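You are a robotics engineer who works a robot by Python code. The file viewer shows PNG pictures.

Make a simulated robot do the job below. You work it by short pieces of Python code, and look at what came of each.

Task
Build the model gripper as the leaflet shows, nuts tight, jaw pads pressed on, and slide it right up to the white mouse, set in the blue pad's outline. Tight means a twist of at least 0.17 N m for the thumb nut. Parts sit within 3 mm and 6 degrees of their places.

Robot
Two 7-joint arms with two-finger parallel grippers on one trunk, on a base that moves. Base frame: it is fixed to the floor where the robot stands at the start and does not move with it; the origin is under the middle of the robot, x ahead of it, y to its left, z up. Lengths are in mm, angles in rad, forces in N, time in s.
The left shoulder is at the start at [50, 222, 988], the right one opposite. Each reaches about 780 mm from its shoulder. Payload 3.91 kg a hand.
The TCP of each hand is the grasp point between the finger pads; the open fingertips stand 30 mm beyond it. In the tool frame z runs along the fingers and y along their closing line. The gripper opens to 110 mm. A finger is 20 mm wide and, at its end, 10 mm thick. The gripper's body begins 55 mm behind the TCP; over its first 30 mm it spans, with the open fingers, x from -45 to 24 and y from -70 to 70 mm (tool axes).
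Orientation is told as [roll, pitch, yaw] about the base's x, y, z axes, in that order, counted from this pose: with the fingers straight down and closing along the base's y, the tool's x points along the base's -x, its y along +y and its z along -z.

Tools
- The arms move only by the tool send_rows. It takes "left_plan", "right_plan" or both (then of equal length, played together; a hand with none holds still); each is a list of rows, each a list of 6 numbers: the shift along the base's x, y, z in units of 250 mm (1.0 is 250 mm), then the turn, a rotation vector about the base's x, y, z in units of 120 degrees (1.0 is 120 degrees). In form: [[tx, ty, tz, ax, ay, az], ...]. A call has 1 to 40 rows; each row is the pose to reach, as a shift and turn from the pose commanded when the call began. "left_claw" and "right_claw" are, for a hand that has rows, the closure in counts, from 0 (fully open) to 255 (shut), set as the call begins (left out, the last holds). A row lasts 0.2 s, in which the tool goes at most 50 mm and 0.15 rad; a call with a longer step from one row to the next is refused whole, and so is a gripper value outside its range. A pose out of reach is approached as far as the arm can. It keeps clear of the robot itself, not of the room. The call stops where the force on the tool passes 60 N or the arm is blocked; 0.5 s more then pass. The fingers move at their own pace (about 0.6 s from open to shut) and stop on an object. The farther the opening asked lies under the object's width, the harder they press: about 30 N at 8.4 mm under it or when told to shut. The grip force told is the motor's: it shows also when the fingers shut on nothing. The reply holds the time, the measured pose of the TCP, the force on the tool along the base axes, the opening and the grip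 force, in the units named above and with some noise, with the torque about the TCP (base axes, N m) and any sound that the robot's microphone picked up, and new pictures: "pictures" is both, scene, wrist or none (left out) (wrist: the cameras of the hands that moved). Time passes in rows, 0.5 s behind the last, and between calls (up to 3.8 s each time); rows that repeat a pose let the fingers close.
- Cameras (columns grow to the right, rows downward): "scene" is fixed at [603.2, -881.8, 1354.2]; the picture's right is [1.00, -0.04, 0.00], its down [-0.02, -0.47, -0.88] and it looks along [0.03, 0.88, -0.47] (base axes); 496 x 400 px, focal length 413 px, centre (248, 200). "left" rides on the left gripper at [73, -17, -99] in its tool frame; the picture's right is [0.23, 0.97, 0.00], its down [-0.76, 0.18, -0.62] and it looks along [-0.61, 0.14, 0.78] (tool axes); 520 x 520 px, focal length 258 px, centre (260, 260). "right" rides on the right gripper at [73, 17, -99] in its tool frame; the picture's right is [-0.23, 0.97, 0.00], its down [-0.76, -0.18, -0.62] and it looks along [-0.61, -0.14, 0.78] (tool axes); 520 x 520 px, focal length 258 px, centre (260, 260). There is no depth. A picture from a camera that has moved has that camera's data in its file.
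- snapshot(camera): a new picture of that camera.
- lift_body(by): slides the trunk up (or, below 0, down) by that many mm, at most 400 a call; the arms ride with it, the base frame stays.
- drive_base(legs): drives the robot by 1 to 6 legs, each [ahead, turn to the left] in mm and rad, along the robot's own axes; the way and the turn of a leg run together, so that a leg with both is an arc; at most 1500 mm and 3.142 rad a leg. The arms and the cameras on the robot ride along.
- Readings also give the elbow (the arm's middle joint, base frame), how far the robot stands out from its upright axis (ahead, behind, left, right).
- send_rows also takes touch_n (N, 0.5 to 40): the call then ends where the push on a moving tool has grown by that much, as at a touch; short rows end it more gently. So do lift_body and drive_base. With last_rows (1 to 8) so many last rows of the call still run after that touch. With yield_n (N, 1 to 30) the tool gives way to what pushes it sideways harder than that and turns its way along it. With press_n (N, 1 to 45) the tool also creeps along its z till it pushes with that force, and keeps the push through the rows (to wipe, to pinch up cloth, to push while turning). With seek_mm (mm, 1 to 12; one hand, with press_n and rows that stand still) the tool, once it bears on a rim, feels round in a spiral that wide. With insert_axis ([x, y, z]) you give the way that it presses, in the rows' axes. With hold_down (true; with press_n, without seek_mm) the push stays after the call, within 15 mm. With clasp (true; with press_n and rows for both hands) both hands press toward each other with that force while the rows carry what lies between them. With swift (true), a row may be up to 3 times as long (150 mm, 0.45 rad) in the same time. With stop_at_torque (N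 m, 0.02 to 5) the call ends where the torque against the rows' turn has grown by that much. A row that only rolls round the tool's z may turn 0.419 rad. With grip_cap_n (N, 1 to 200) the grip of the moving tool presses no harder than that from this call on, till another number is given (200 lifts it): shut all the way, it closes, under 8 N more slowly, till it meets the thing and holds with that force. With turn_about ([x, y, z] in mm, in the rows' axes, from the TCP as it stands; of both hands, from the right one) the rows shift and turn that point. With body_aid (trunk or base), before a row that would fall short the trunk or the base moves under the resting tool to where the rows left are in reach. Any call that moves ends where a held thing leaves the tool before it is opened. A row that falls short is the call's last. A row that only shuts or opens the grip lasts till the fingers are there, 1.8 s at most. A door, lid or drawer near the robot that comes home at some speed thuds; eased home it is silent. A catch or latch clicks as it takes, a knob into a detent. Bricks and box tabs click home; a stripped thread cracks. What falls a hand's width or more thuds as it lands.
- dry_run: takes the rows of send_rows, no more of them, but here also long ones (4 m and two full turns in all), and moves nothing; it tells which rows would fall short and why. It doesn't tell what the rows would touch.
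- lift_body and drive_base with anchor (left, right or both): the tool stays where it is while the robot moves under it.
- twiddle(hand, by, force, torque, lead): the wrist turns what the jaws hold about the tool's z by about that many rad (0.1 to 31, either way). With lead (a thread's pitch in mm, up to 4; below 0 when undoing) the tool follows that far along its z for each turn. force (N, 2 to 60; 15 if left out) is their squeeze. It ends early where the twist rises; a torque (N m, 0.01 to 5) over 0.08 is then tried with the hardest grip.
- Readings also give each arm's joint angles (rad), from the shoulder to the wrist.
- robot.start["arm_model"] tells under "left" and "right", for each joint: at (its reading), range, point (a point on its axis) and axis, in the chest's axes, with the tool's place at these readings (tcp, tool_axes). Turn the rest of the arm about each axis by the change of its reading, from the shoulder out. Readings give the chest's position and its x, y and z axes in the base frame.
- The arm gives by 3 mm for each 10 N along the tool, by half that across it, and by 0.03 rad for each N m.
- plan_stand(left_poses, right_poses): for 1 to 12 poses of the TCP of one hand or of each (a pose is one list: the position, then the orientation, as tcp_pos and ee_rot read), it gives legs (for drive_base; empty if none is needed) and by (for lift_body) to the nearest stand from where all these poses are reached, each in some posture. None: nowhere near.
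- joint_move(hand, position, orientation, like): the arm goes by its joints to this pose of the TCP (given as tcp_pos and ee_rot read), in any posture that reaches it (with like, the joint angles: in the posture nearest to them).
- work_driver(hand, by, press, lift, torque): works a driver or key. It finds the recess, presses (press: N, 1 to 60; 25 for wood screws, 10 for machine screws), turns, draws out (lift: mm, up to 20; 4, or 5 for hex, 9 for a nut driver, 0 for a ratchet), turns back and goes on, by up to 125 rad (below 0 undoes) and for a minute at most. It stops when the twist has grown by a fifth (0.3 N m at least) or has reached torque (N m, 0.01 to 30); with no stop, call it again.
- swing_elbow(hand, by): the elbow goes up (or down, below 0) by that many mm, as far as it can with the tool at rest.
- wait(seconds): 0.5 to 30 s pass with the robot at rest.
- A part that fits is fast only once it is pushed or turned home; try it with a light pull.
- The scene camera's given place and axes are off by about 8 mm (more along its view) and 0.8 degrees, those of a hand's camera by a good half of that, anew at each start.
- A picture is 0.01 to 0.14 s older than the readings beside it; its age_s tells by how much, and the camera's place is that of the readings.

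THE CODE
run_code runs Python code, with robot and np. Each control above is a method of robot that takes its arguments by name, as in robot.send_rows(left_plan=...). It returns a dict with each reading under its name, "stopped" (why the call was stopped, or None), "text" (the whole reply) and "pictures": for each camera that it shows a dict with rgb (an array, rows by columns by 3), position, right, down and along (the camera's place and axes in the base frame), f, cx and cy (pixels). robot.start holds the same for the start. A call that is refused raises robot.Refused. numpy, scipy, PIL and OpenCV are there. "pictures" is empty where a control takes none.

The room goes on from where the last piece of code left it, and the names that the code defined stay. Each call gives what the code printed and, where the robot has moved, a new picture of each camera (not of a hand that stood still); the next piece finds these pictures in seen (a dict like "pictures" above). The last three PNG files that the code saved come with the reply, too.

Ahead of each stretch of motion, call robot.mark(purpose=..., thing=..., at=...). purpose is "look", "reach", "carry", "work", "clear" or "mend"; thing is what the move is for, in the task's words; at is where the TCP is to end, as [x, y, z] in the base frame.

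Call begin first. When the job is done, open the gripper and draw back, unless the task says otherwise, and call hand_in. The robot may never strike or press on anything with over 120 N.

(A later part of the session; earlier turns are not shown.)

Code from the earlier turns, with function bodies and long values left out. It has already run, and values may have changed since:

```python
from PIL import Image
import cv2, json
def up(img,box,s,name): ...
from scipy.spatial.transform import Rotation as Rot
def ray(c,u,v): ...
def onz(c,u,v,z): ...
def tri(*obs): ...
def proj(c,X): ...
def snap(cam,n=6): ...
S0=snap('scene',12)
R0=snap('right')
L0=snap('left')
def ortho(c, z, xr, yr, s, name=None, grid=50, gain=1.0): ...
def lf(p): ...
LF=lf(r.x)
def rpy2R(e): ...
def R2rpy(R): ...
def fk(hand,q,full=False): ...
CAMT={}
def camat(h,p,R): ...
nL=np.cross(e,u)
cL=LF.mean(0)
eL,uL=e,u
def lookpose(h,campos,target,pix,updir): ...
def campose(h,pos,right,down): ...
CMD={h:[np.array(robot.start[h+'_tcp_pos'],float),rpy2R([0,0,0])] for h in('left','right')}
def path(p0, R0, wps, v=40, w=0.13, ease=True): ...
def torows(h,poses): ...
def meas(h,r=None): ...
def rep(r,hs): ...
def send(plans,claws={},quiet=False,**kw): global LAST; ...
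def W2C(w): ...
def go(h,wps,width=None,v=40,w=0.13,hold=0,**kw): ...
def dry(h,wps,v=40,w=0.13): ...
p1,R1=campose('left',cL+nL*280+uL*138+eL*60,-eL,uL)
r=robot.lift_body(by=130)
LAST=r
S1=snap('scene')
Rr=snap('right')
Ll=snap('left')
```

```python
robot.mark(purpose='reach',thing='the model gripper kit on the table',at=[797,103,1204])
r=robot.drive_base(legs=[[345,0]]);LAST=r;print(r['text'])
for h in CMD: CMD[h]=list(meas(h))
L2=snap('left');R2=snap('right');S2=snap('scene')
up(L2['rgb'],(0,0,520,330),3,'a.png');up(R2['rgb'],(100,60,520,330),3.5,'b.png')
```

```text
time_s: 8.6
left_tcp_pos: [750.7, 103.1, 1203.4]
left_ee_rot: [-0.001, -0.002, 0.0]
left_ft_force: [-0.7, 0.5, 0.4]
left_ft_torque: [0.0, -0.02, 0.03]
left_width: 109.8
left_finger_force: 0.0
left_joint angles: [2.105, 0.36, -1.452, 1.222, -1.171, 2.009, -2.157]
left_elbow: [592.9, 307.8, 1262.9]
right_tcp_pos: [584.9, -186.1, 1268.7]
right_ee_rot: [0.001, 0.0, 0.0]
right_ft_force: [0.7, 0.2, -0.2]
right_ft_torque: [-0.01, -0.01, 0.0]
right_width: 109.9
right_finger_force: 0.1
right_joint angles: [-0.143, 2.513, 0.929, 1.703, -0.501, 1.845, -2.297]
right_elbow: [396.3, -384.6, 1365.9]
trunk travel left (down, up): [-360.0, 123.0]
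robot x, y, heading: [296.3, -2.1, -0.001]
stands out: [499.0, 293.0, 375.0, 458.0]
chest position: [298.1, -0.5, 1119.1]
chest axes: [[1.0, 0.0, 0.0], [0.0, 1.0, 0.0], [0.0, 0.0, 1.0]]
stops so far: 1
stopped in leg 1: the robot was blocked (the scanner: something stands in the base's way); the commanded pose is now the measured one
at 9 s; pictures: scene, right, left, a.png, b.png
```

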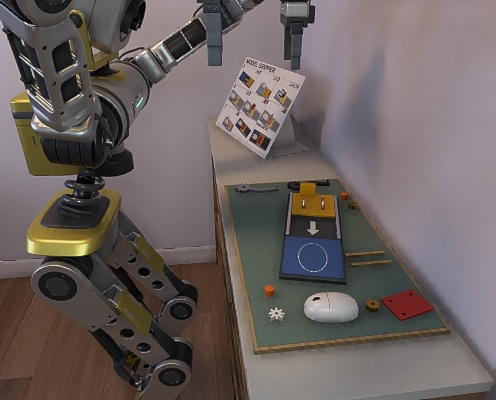

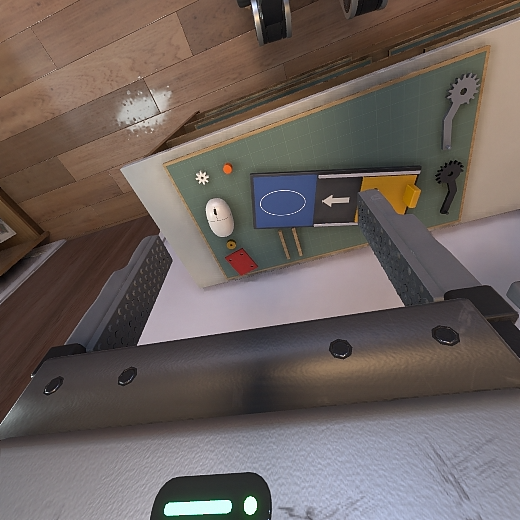

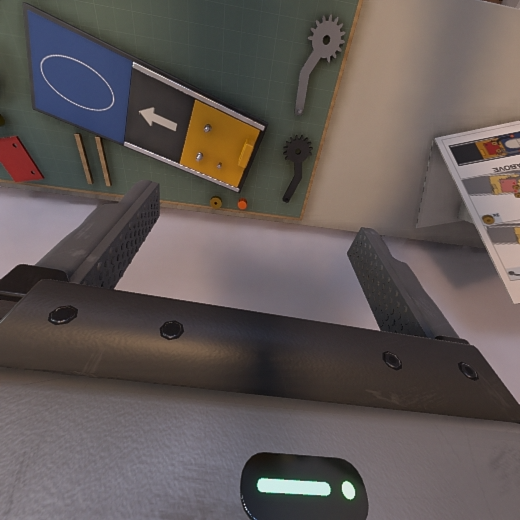

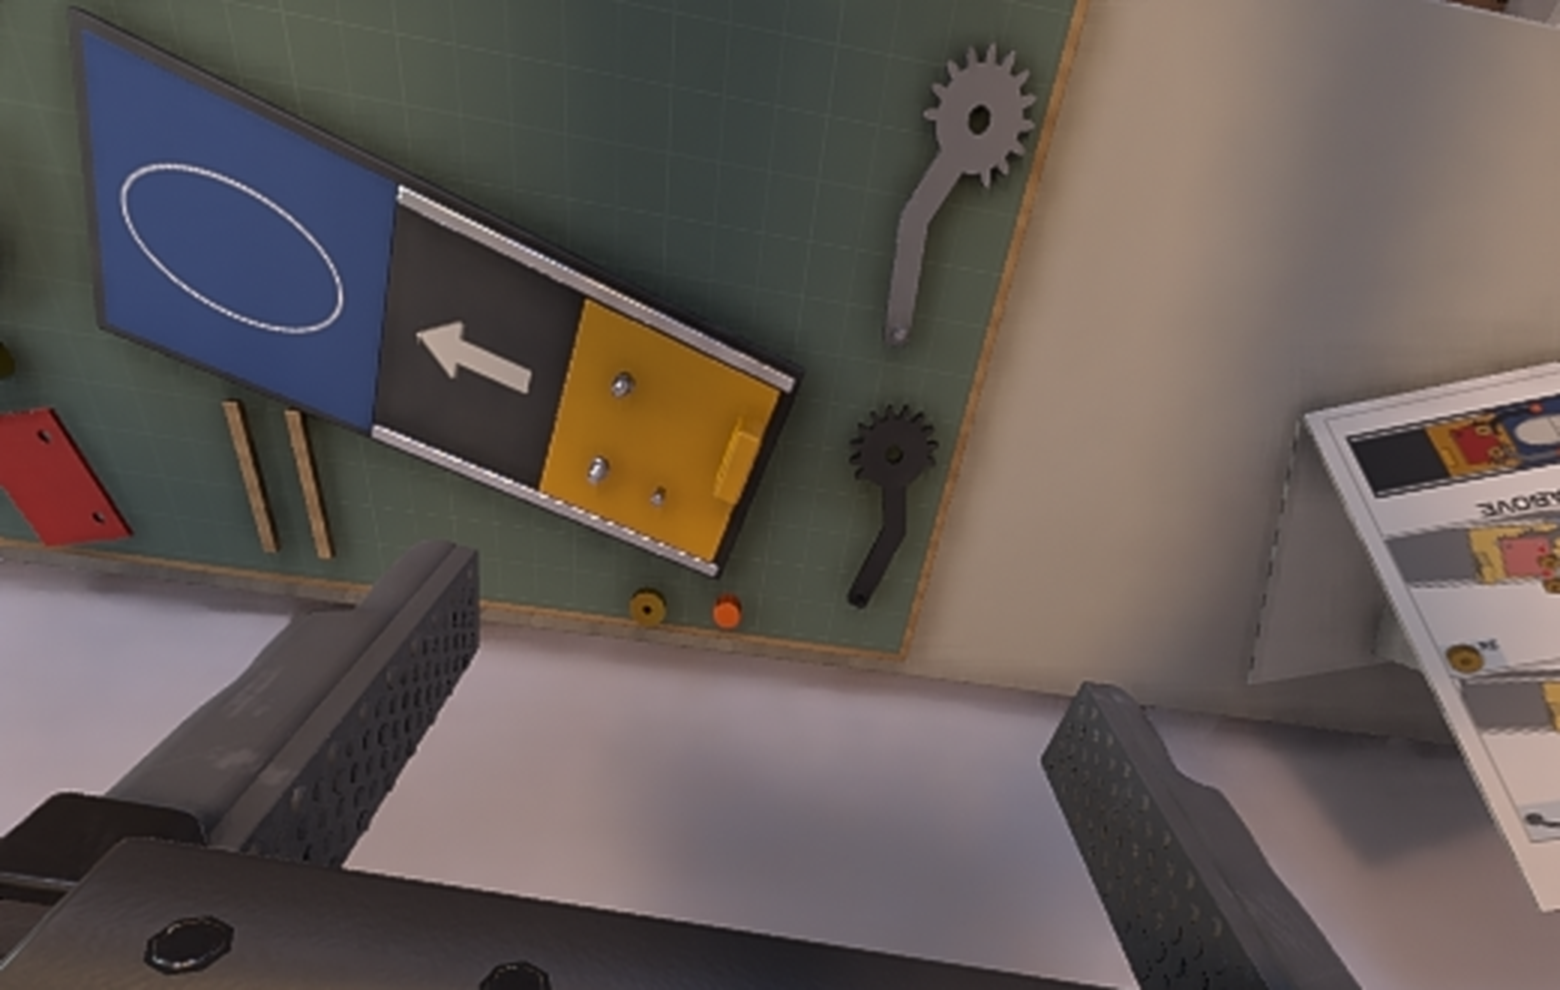

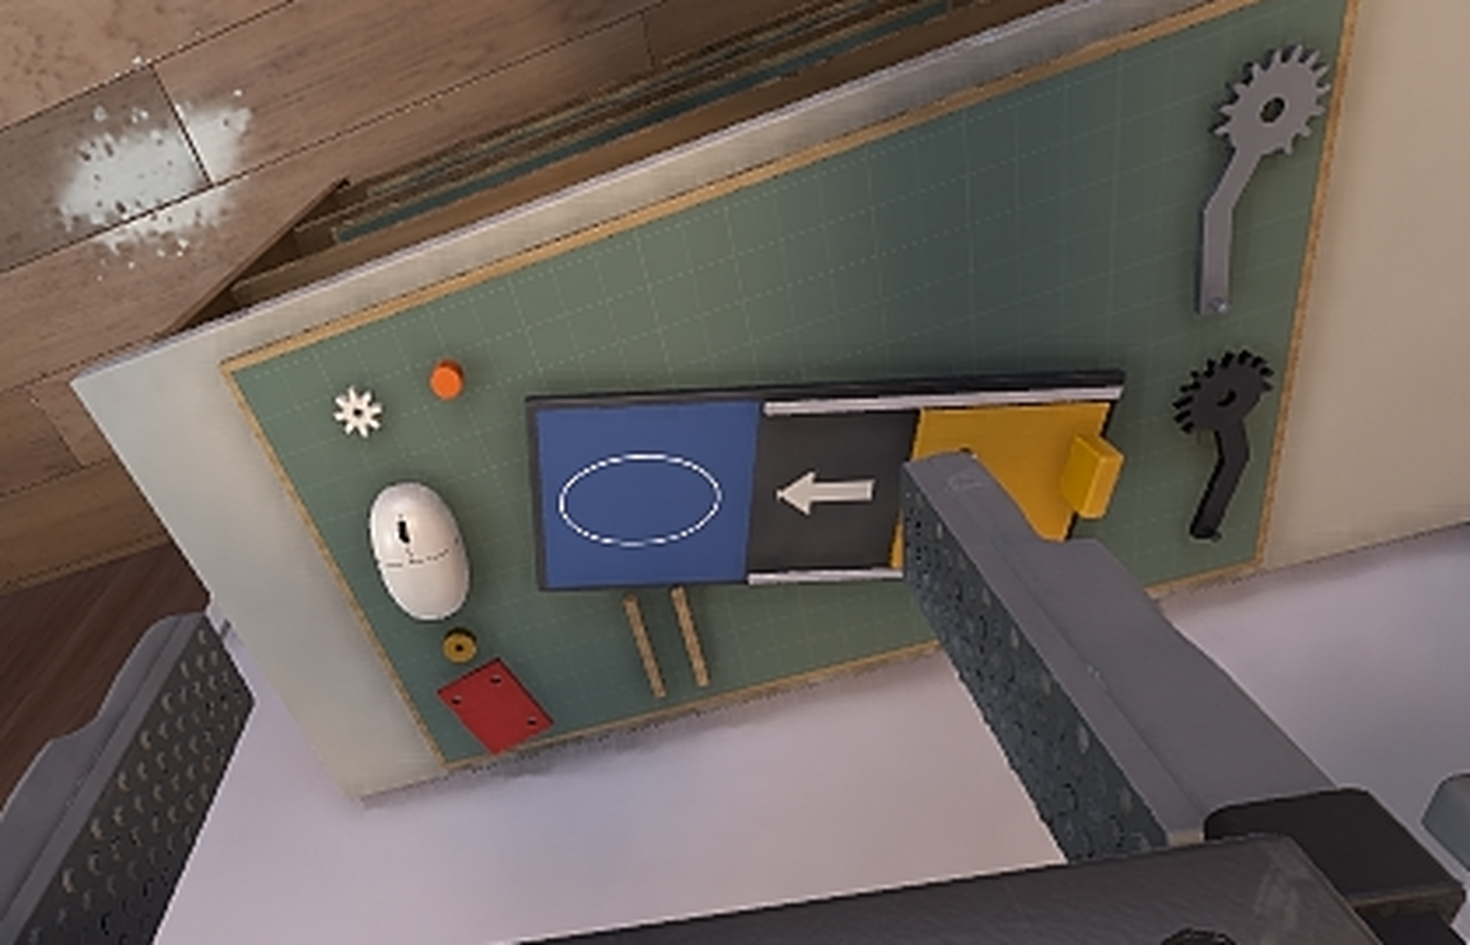

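```python
dry('left',[(p1,R1)])
for a in (0.2,0.35,0.5):
    Q=Rot.from_rotvec(nL*a).as_matrix()
    cp=cL+nL*300+Q@(uL*135+eL*40)
    p,R=campose('left',cp,Q@-eL,Q@uL);print(a,p,R2rpy(R),proj(camat('left',p,R),LF).round().tolist());dry('left',[(p,R)])
ortho(L2,826,(560,980),(-260,260),3,'a.png');
```

```text
every row is in reach
0.2 [ 613.419  583.328 1150.648] [-0.093 -0.402  0.352] [[498.0, 55.0], [141.0, -17.0], [91.0, 233.0], [447.0, 305.0]]
every row is in reach
0.35 [ 604.92   602.225 1150.971] [-0.235 -0.404  0.482] [[509.0, 86.0], [167.0, -38.0], [80.0, 201.0], [422.0, 326.0]]
every row is in reach
0.5 [ 595.111  620.325 1148.594] [-0.376 -0.389  0.61 ] [[515.0, 119.0], [196.0, -55.0], [74.0, 169.0], [393.0, 343.0]]
every row is in reach
at 9 s; pictures: scene, a.png
```

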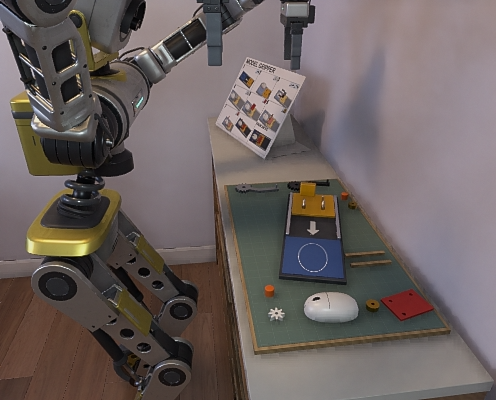

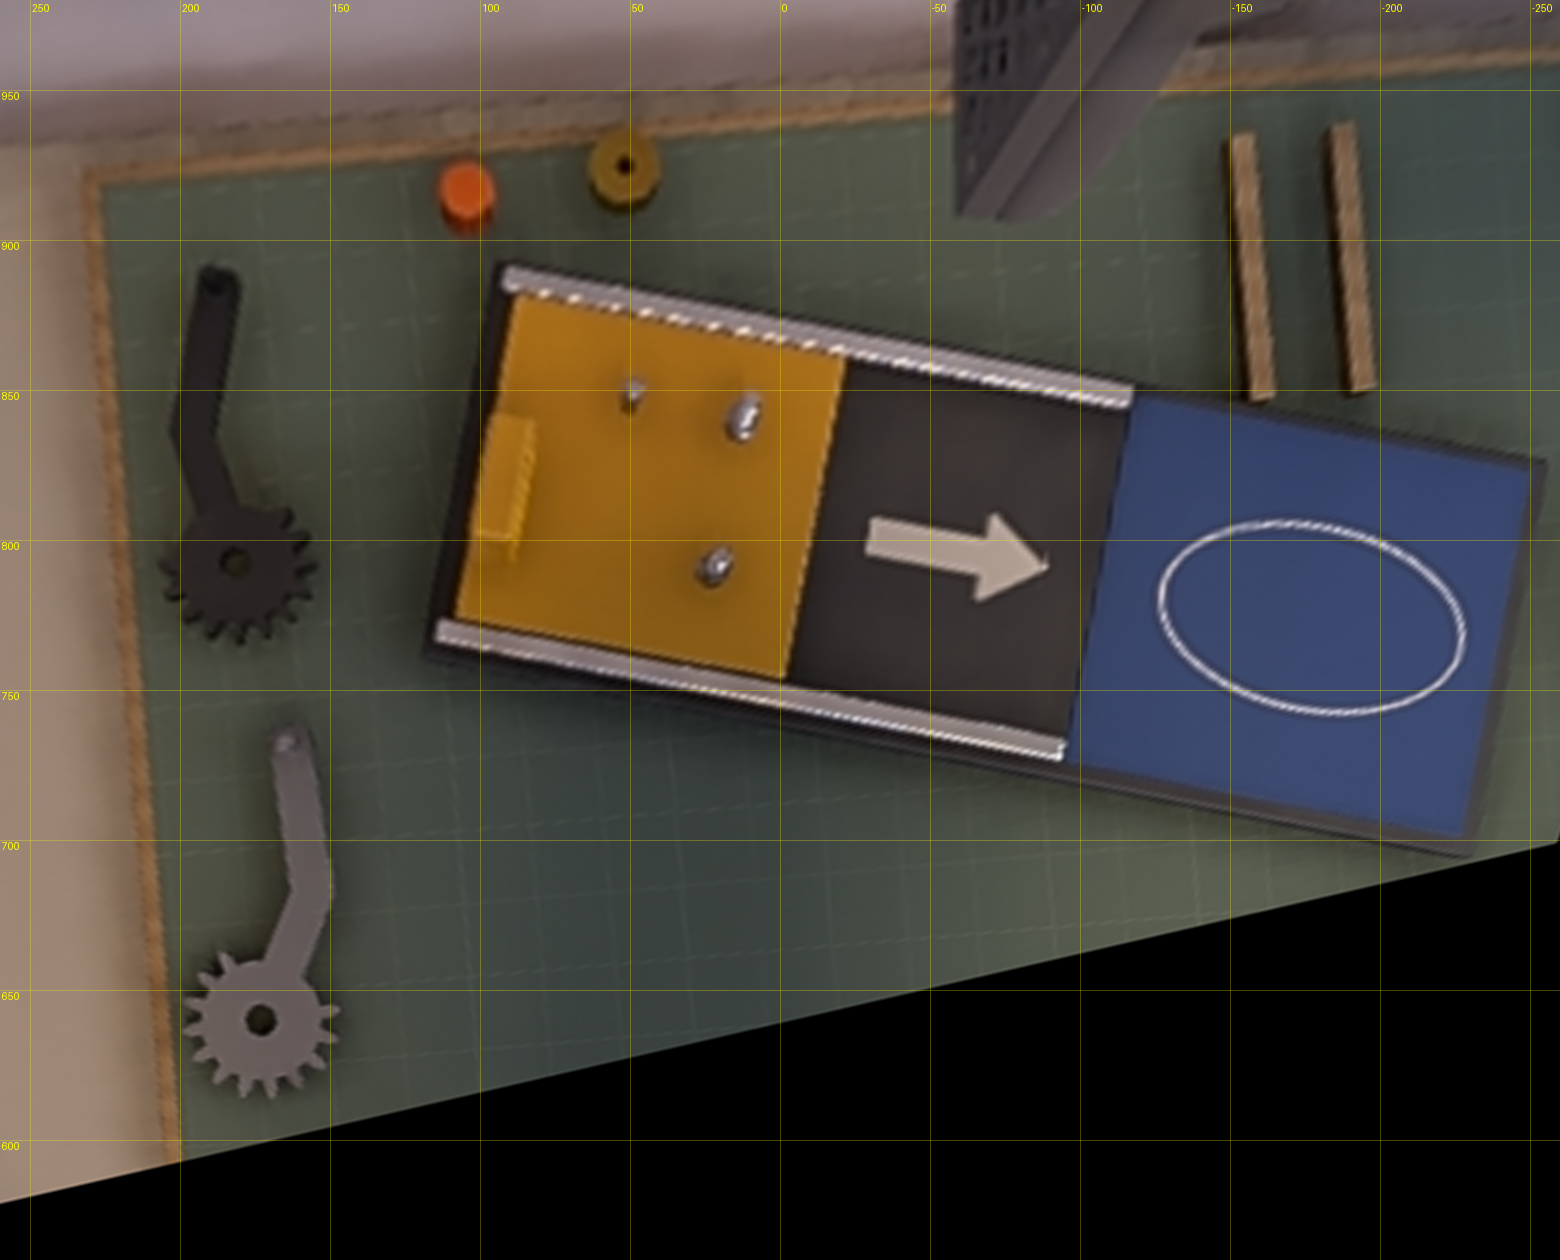

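```python
robot.mark(purpose='look',thing='the leaflet',at=p1.tolist())
go('left',[(p1,R1)],v=45)
def rect(c,o,e,u,xr,yr,s,name,gain=1.2):
    xs=np.arange(xr[0],xr[1],1/s);ys=np.arange(yr[1],yr[0],-1/s)
    P=o+xs[None,:,None]*e+ys[:,None,None]*u
    uv=proj(c,P).astype(np.float32)
    im=cv2.remap(np.asarray(c['rgb'],np.float32),uv[...,0]-0.5,uv[...,1]-0.5,cv2.INTER_LANCZOS4)
    im=np.clip(im*gain,0,255).astype(np.uint8)
    if name: Image.fromarray(im).save(name)
    return im
LE1=snap('left',12)
rect(LE1,LF[0],eL,uL,(-10,435),(-10,305),4,'a.png');
```

```text
t 11.5 stopped: None {"left joints allow a turn about the tool's z of": [0.0, -5.934], 'stops so far': 1}
  left [649.2, 548.4, 1140.9] [0.089, -0.371, 0.187] F [-1.1, -0.7, 0.3] T [0.0, 0.02, 0.0] w 109.8 g 0.1 
   q [2.407, 1.573, -1.707, 1.644, -1.709, 1.929, -2.948] elb [364.3, 516.7, 1131.9] chest [298.2, -0.5, 1118.9] cmd [ 647.92   547.361 1138.83 ]
at 11 s; pictures: scene, left, a.png
```

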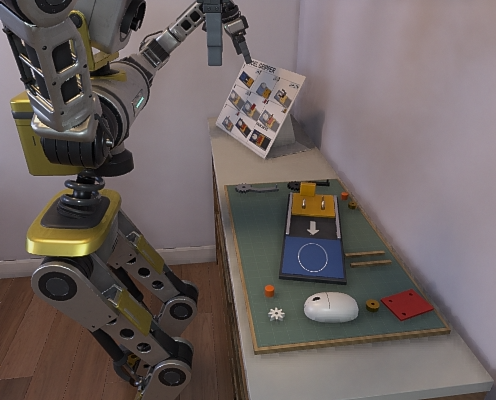

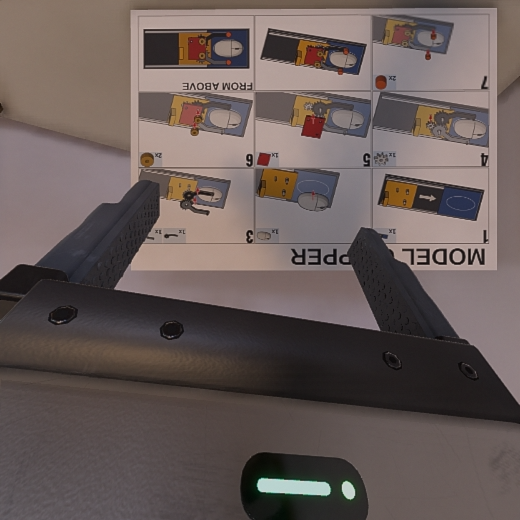

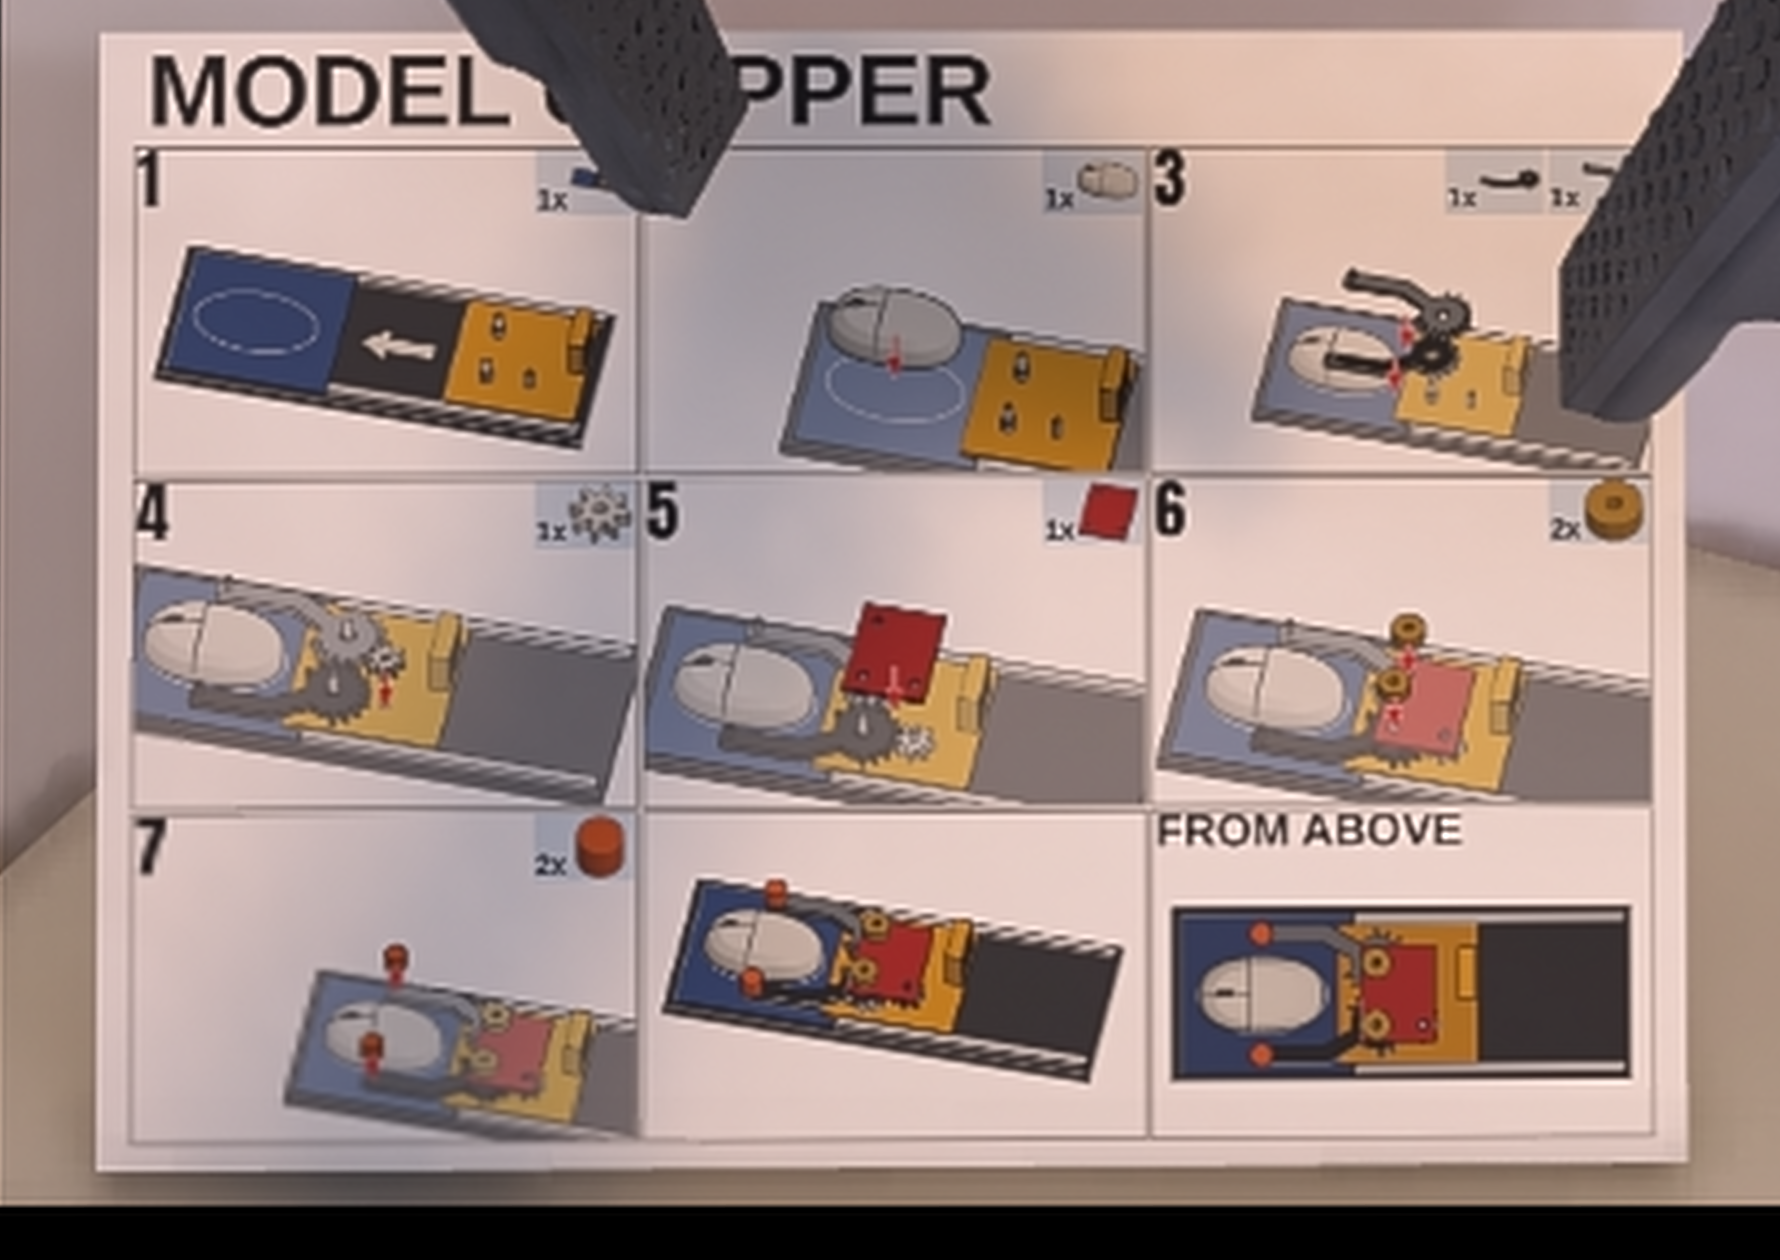

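```python
LE1=snap('left',30)
rect(LE1,LF[0],eL,uL,(275,410),(20,105),12,'a.png',1.5);
rect(LE1,LF[0],eL,uL,(20,285),(100,270),7,'b.png',1.3);
rect(LE1,LF[0],eL,uL,(150,410),(20,270),6,'c.png',1.3);
```

```text
at 11 s; pictures: a.png, b.png, c.png
```

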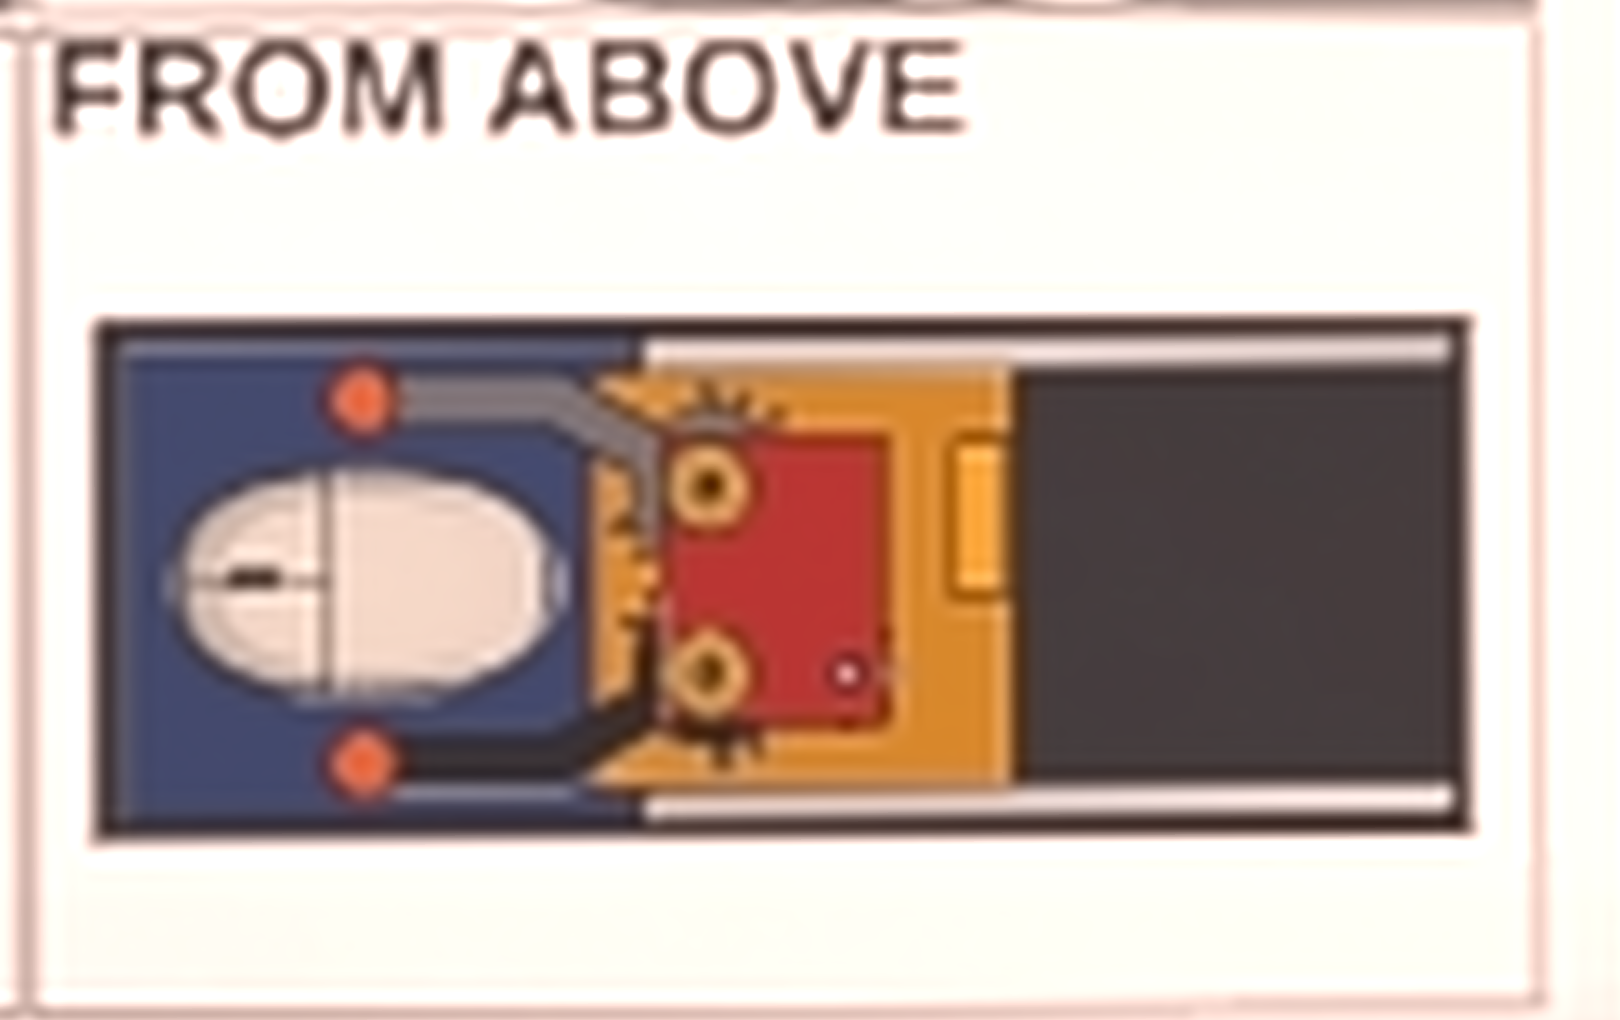

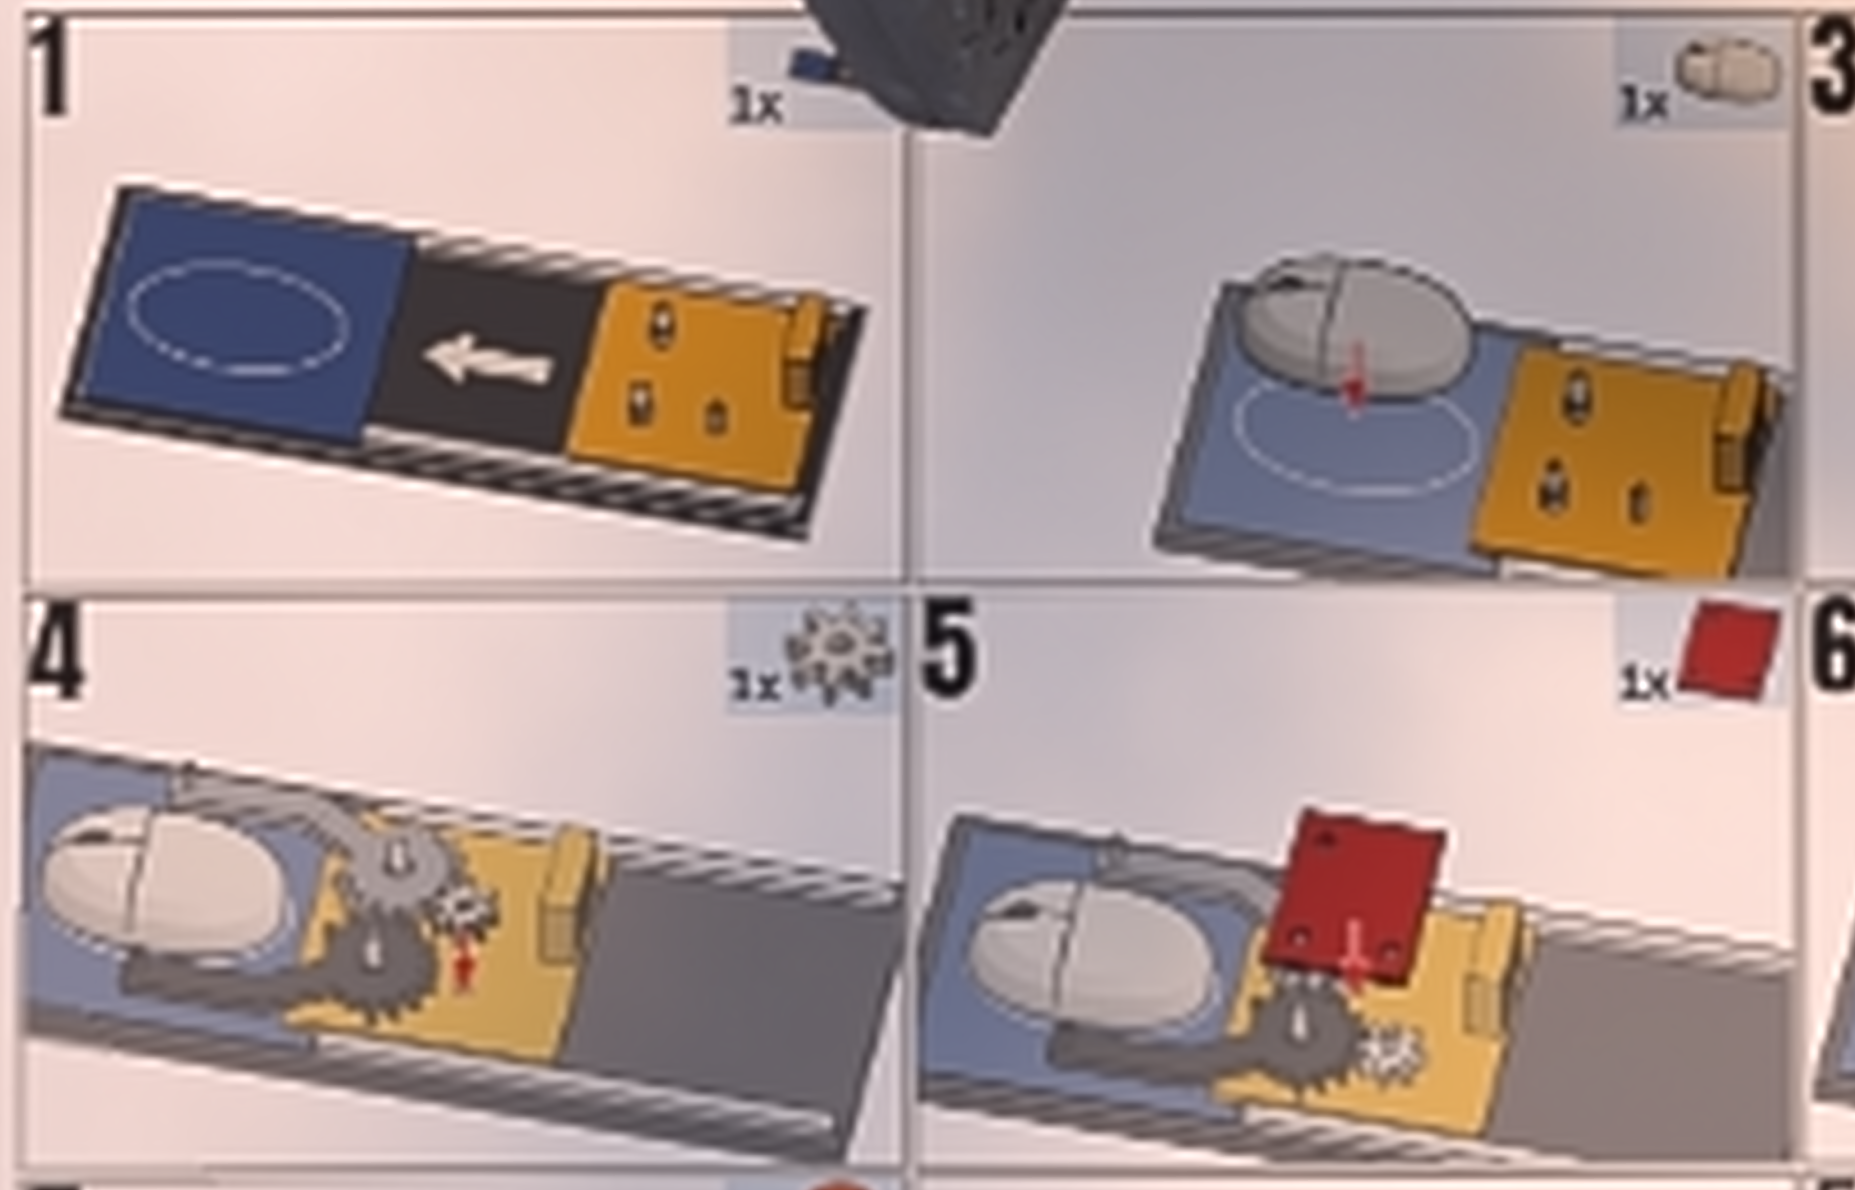

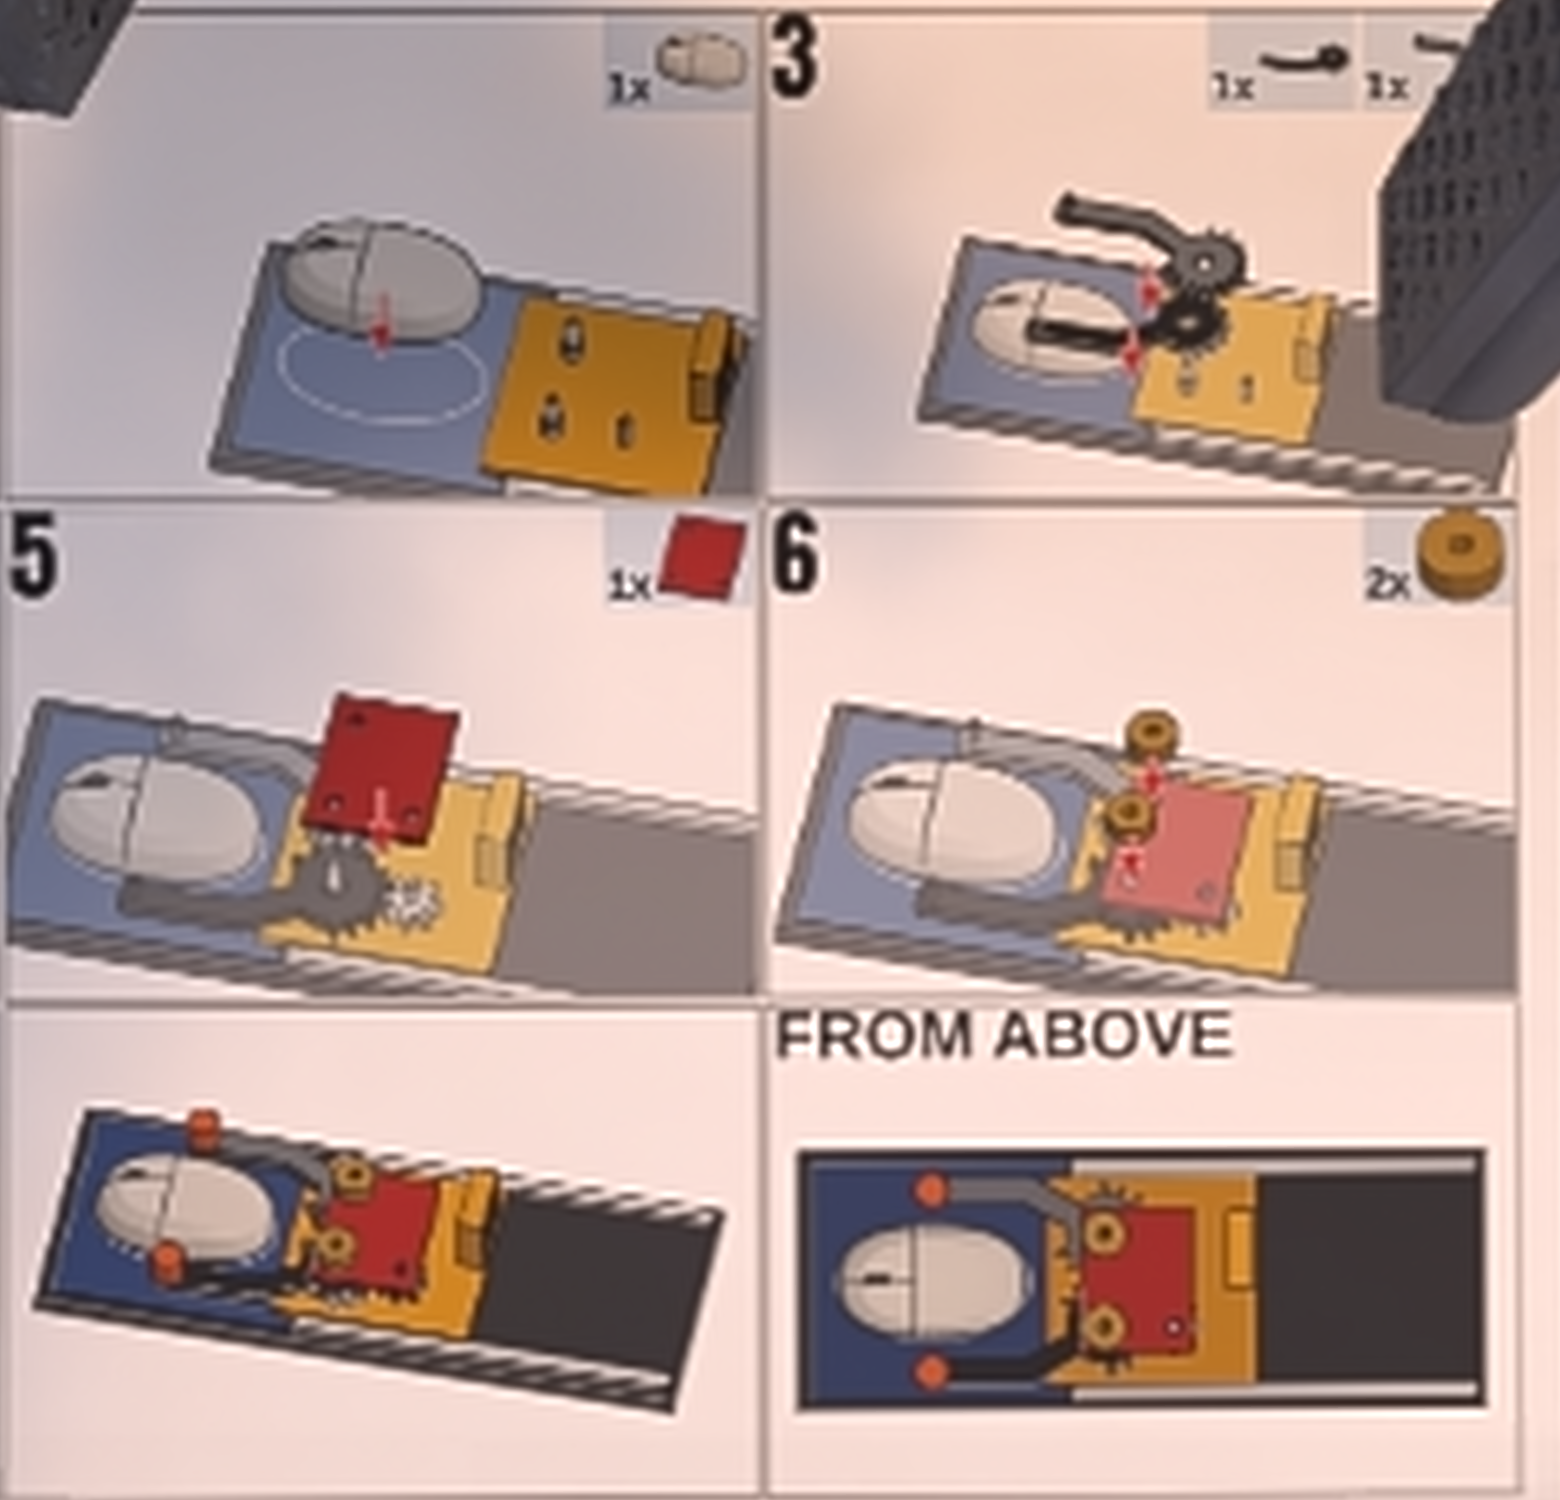

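```python
L=[robot.snapshot(camera='left') for i in range(4)]
for l in L: print(l['text'],l['taken'],{k:v for k,v in l['pictures']['left'].items() if k!='rgb'})
for c,p,e in((L0,[452.5,103.3,1073.9],[-.001,-.002,0]),(Ll,[452.7,103.3,1203.9],[-.001,-.002,0]),(L2,[750.7,103.1,1203.4],[-.001,-.002,0]),(LE1,[649.2,548.4,1140.9],[0.089,-0.371,0.187]),
  (R0,[285.7,-186.1,1138.6],[.001,0,0]),(Rr,[286.6,-187,1268.9],[.001,0,0]),(R2,[584.9,-186.1,1268.7],[.001,0,0])):
    R=rpy2R(e);print(R.T@(c['position']-p),R.T@c['along'],R.T@c['right'])
ortho(R2,826,(600,1000),(-430,-80),3.5,'a.png');
print('mouse wheel',tri((S0,215+506/5,165+668/5),(R2,100+403/3.5,60+530/3.5),(Ll,60/3,60+490/3)))
print('nut2',tri((S0,215+789/5,165+693/5),(R2,100+459/3.5,60+648/3.5)))
print('nut1',tri((S0,215+689/5,165+192/5),(L2,648/3,610/3)))
print('grey hole',tri((S0,215+146/5,165+110/5),(L2,979/3,120/3),(R2,100+1273/3.5,60+108/3.5),(Ll,816/3,60+479/3)))
print('arrow tip',tri((S0,215+490/5,165+352/5),(L2,417/3,335/3),(R2,100+778/3.5,60+495/3.5),(Ll,437/3,60+585/3)))
print('slide corner',tri((S0,215+384/5,165+246/5),(L2,587/3,299/3),(R2,100+921/3.5,60+409/3.5),(Ll,555/3,60+572/3)))
print('rail end',tri((S0,215+362/5,165+342/5),(L2,401/3,193/3),(R2,100+767/3.5,60+410/3.5)))
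print('wall',[onz(L2,u,v,812) for u,v in((10,188),(200,212),(330,227))],[onz(R2,u,v,812) for u,v in((204,289),(330,253))])
```

```text
taken  {'position': array([ 550.7,  503. , 1203.3]), 'right': array([-0.418,  0.908, -0.001]), 'down': array([0.449, 0.207, 0.869]), 'along': array([ 0.789,  0.363, -0.495]), 'f': 258.1, 'cx': 260.0, 'cy': 260.0, 'age_s': 0.036}
taken  {'position': array([ 550.7,  503. , 1203.3]), 'right': array([-0.418,  0.908, -0.001]), 'down': array([0.449, 0.207, 0.869]), 'along': array([ 0.789,  0.363, -0.495]), 'f': 258.1, 'cx': 260.0, 'cy': 260.0, 'age_s': 0.036}
taken  {'position': array([ 550.7,  503. , 1203.3]), 'right': array([-0.418,  0.908, -0.001]), 'down': array([0.449, 0.207, 0.869]), 'along': array([ 0.789,  0.363, -0.495]), 'f': 258.1, 'cx': 260.0, 'cy': 260.0, 'age_s': 0.036}
taken  {'position': array([ 550.7,  503. , 1203.3]), 'right': array([-0.418,  0.908, -0.001]), 'down': array([0.449, 0.207, 0.869]), 'along': array([ 0.789,  0.363, -0.495]), 'f': 258.1, 'cx': 260.0, 'cy': 260.0, 'age_s': 0.036}
[ 74.2   -17.5   -99.831] [-0.607  0.142  0.782] [ 0.229  0.974 -0.   ]
[ 75.202 -16.399 -99.034] [-0.605  0.143  0.783] [ 0.228  0.974 -0.002]
[ 74.401 -17.7   -99.531] [-0.606  0.141  0.783] [ 0.226  0.974 -0.001]
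[ 75.441 -17.632 -98.259] [-0.607  0.141  0.782] [ 0.226  0.974 -0.001]
[ 72.4    17.499 -99.383] [-0.607 -0.141  0.782] [-0.228  0.974 -0.001]
[ 73.     18.599 -99.281] [-0.608 -0.141  0.781] [-0.227  0.974 -0.001]
[ 72.8    16.099 -99.384] [-0.606 -0.141  0.783] [-0.226  0.974  0.001]
mouse wheel (array([ 747.973, -324.742,  853.165]), [3.4137348740645836, 6.33955059112735, 3.860107068421581])
nut2 (array([ 852.039, -324.026,  840.995]), [4.820672491639457, 4.8206724916393835])
nut1 (array([914.599,  53.265, 837.074]), [3.8752694444773534, 3.8752694444771425])
grey hole (array([637.179, 171.916, 827.171]), [6.366266059645755, 3.058018361280497, 5.7624848882988475, 2.2076652843301194])
arrow tip (array([788.612, -88.373, 832.264]), [6.561119207758655, 2.1141365283568025, 6.85718528007997, 1.917420646046901])
slide corner (array([750.619,  -0.469, 837.394]), [6.348859843025638, 2.2807209902564707, 6.692738043794681, 2.318499917609525])
rail end (array([727.86 , -91.499, 840.555]), [5.716355584151718, 3.659790628927666, 6.889469019352582])
wall [array([ 991.404, -352.138,  812.   ]), array([959.645,  20.674, 812.   ]), array([932.017, 303.376, 812.   ])] [array([1013.341, -460.196,  812.   ]), array([961.846, -80.908, 812.   ])]
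at 11 s; pictures: a.png
```

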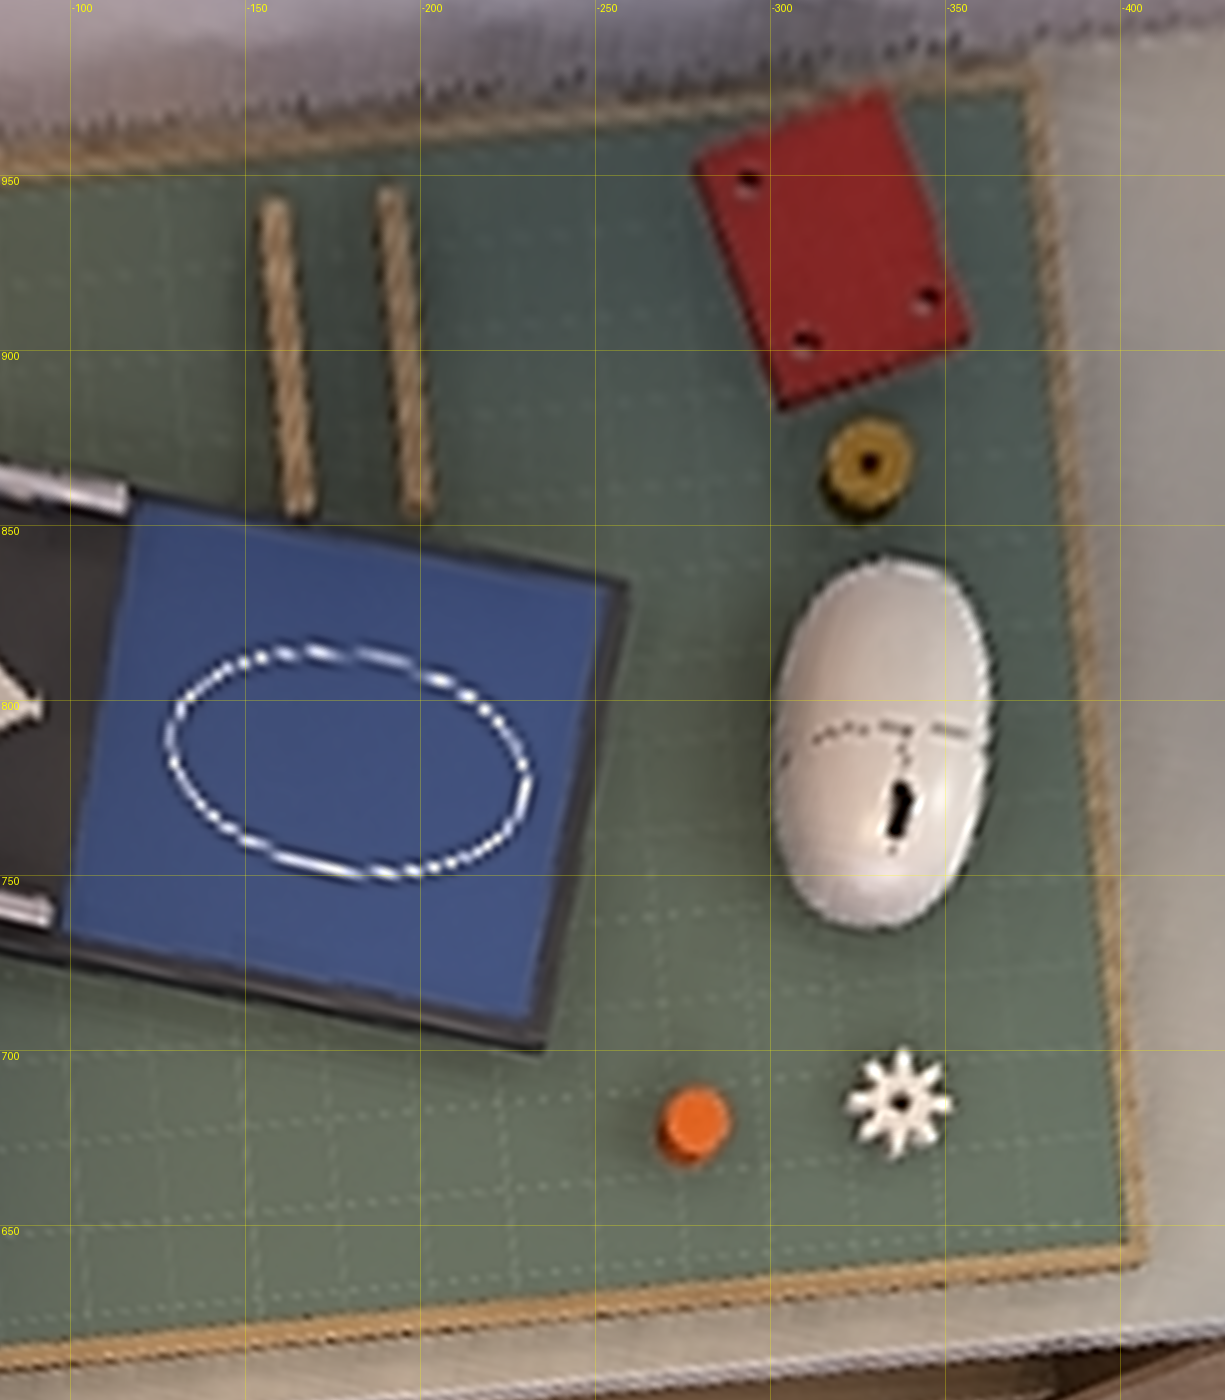

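```python
def Ry(deg): return rpy2R([0,0,np.radians(deg)])
def path(p0,R0,wps,v=40,w=0.14,ease=True):
    Ps=[np.array(p0,float)]+[np.array(a,float) for a,b in wps];Rs=[R0]
    for a,b in wps: Rs.append(Rs[-1] if b is None else b)
    dv=[Rot.from_matrix(Rs[i+1]@Rs[i].T).as_rotvec() for i in range(len(wps))]
    vs=v if np.ndim(v) else [v]*len(wps)
    dur=[max(np.linalg.norm(Ps[i+1]-Ps[i])/vs[i],np.linalg.norm(dv[i])/w,1e-3) for i in range(len(wps))]
    T=np.r_[0,np.cumsum(dur)]
    n=max(int(np.ceil(T[-1]+(1.0 if ease and T[-1]>1 else 0))),1)
    sp=np.ones(n)
    if ease and n>2: sp[0]=sp[-1]=0.5
    s=np.cumsum(sp)/sp.sum()*T[-1]
    def f(t):
        i=int(np.clip(np.searchsorted(T,t)-1,0,len(wps)-1));a=(t-T[i])/dur[i]
        return Ps[i]+a*(Ps[i+1]-Ps[i]),Rot.from_rotvec(a*dv[i]).as_matrix()@Rs[i]
    out=[]
    for t in s:
        hh=max(min(0.6,t,T[-1]-t),0);k=[f(t-hh),f(t),f(t+hh)]
        out.append((np.mean([a for a,b in k],0),Rot.from_matrix([b for a,b in k]).mean().as_matrix()))
    return out
def torows(h,poses):
    p0,R0=CMD[h];rows=[];prev=np.zeros(3)
    for p,R in poses:
        rv=Rot.from_matrix(R@R0.T).as_rotvec();a=np.linalg.norm(rv)
        if a>1e-6:
            alt=rv/a*(a-2*np.pi)
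            if np.linalg.norm(alt-prev)<np.linalg.norm(rv-prev): rv=alt
        prev=rv;rows.append(list(map(float,np.r_[(p-p0)/250,rv/np.radians(120)])))
    return rows
wl=[([700,330,1060],Ry(112)),([788,182,925],Ry(213))]
wr=[([690,-255,1110],Ry(-92)),([775,-325,955],Ry(-183))]
dry('left',wl,w=.14);dry('right',wr,w=.14)
```

```text
every row is in reach
every row is in reach
at 11 s; pictures: scene
```

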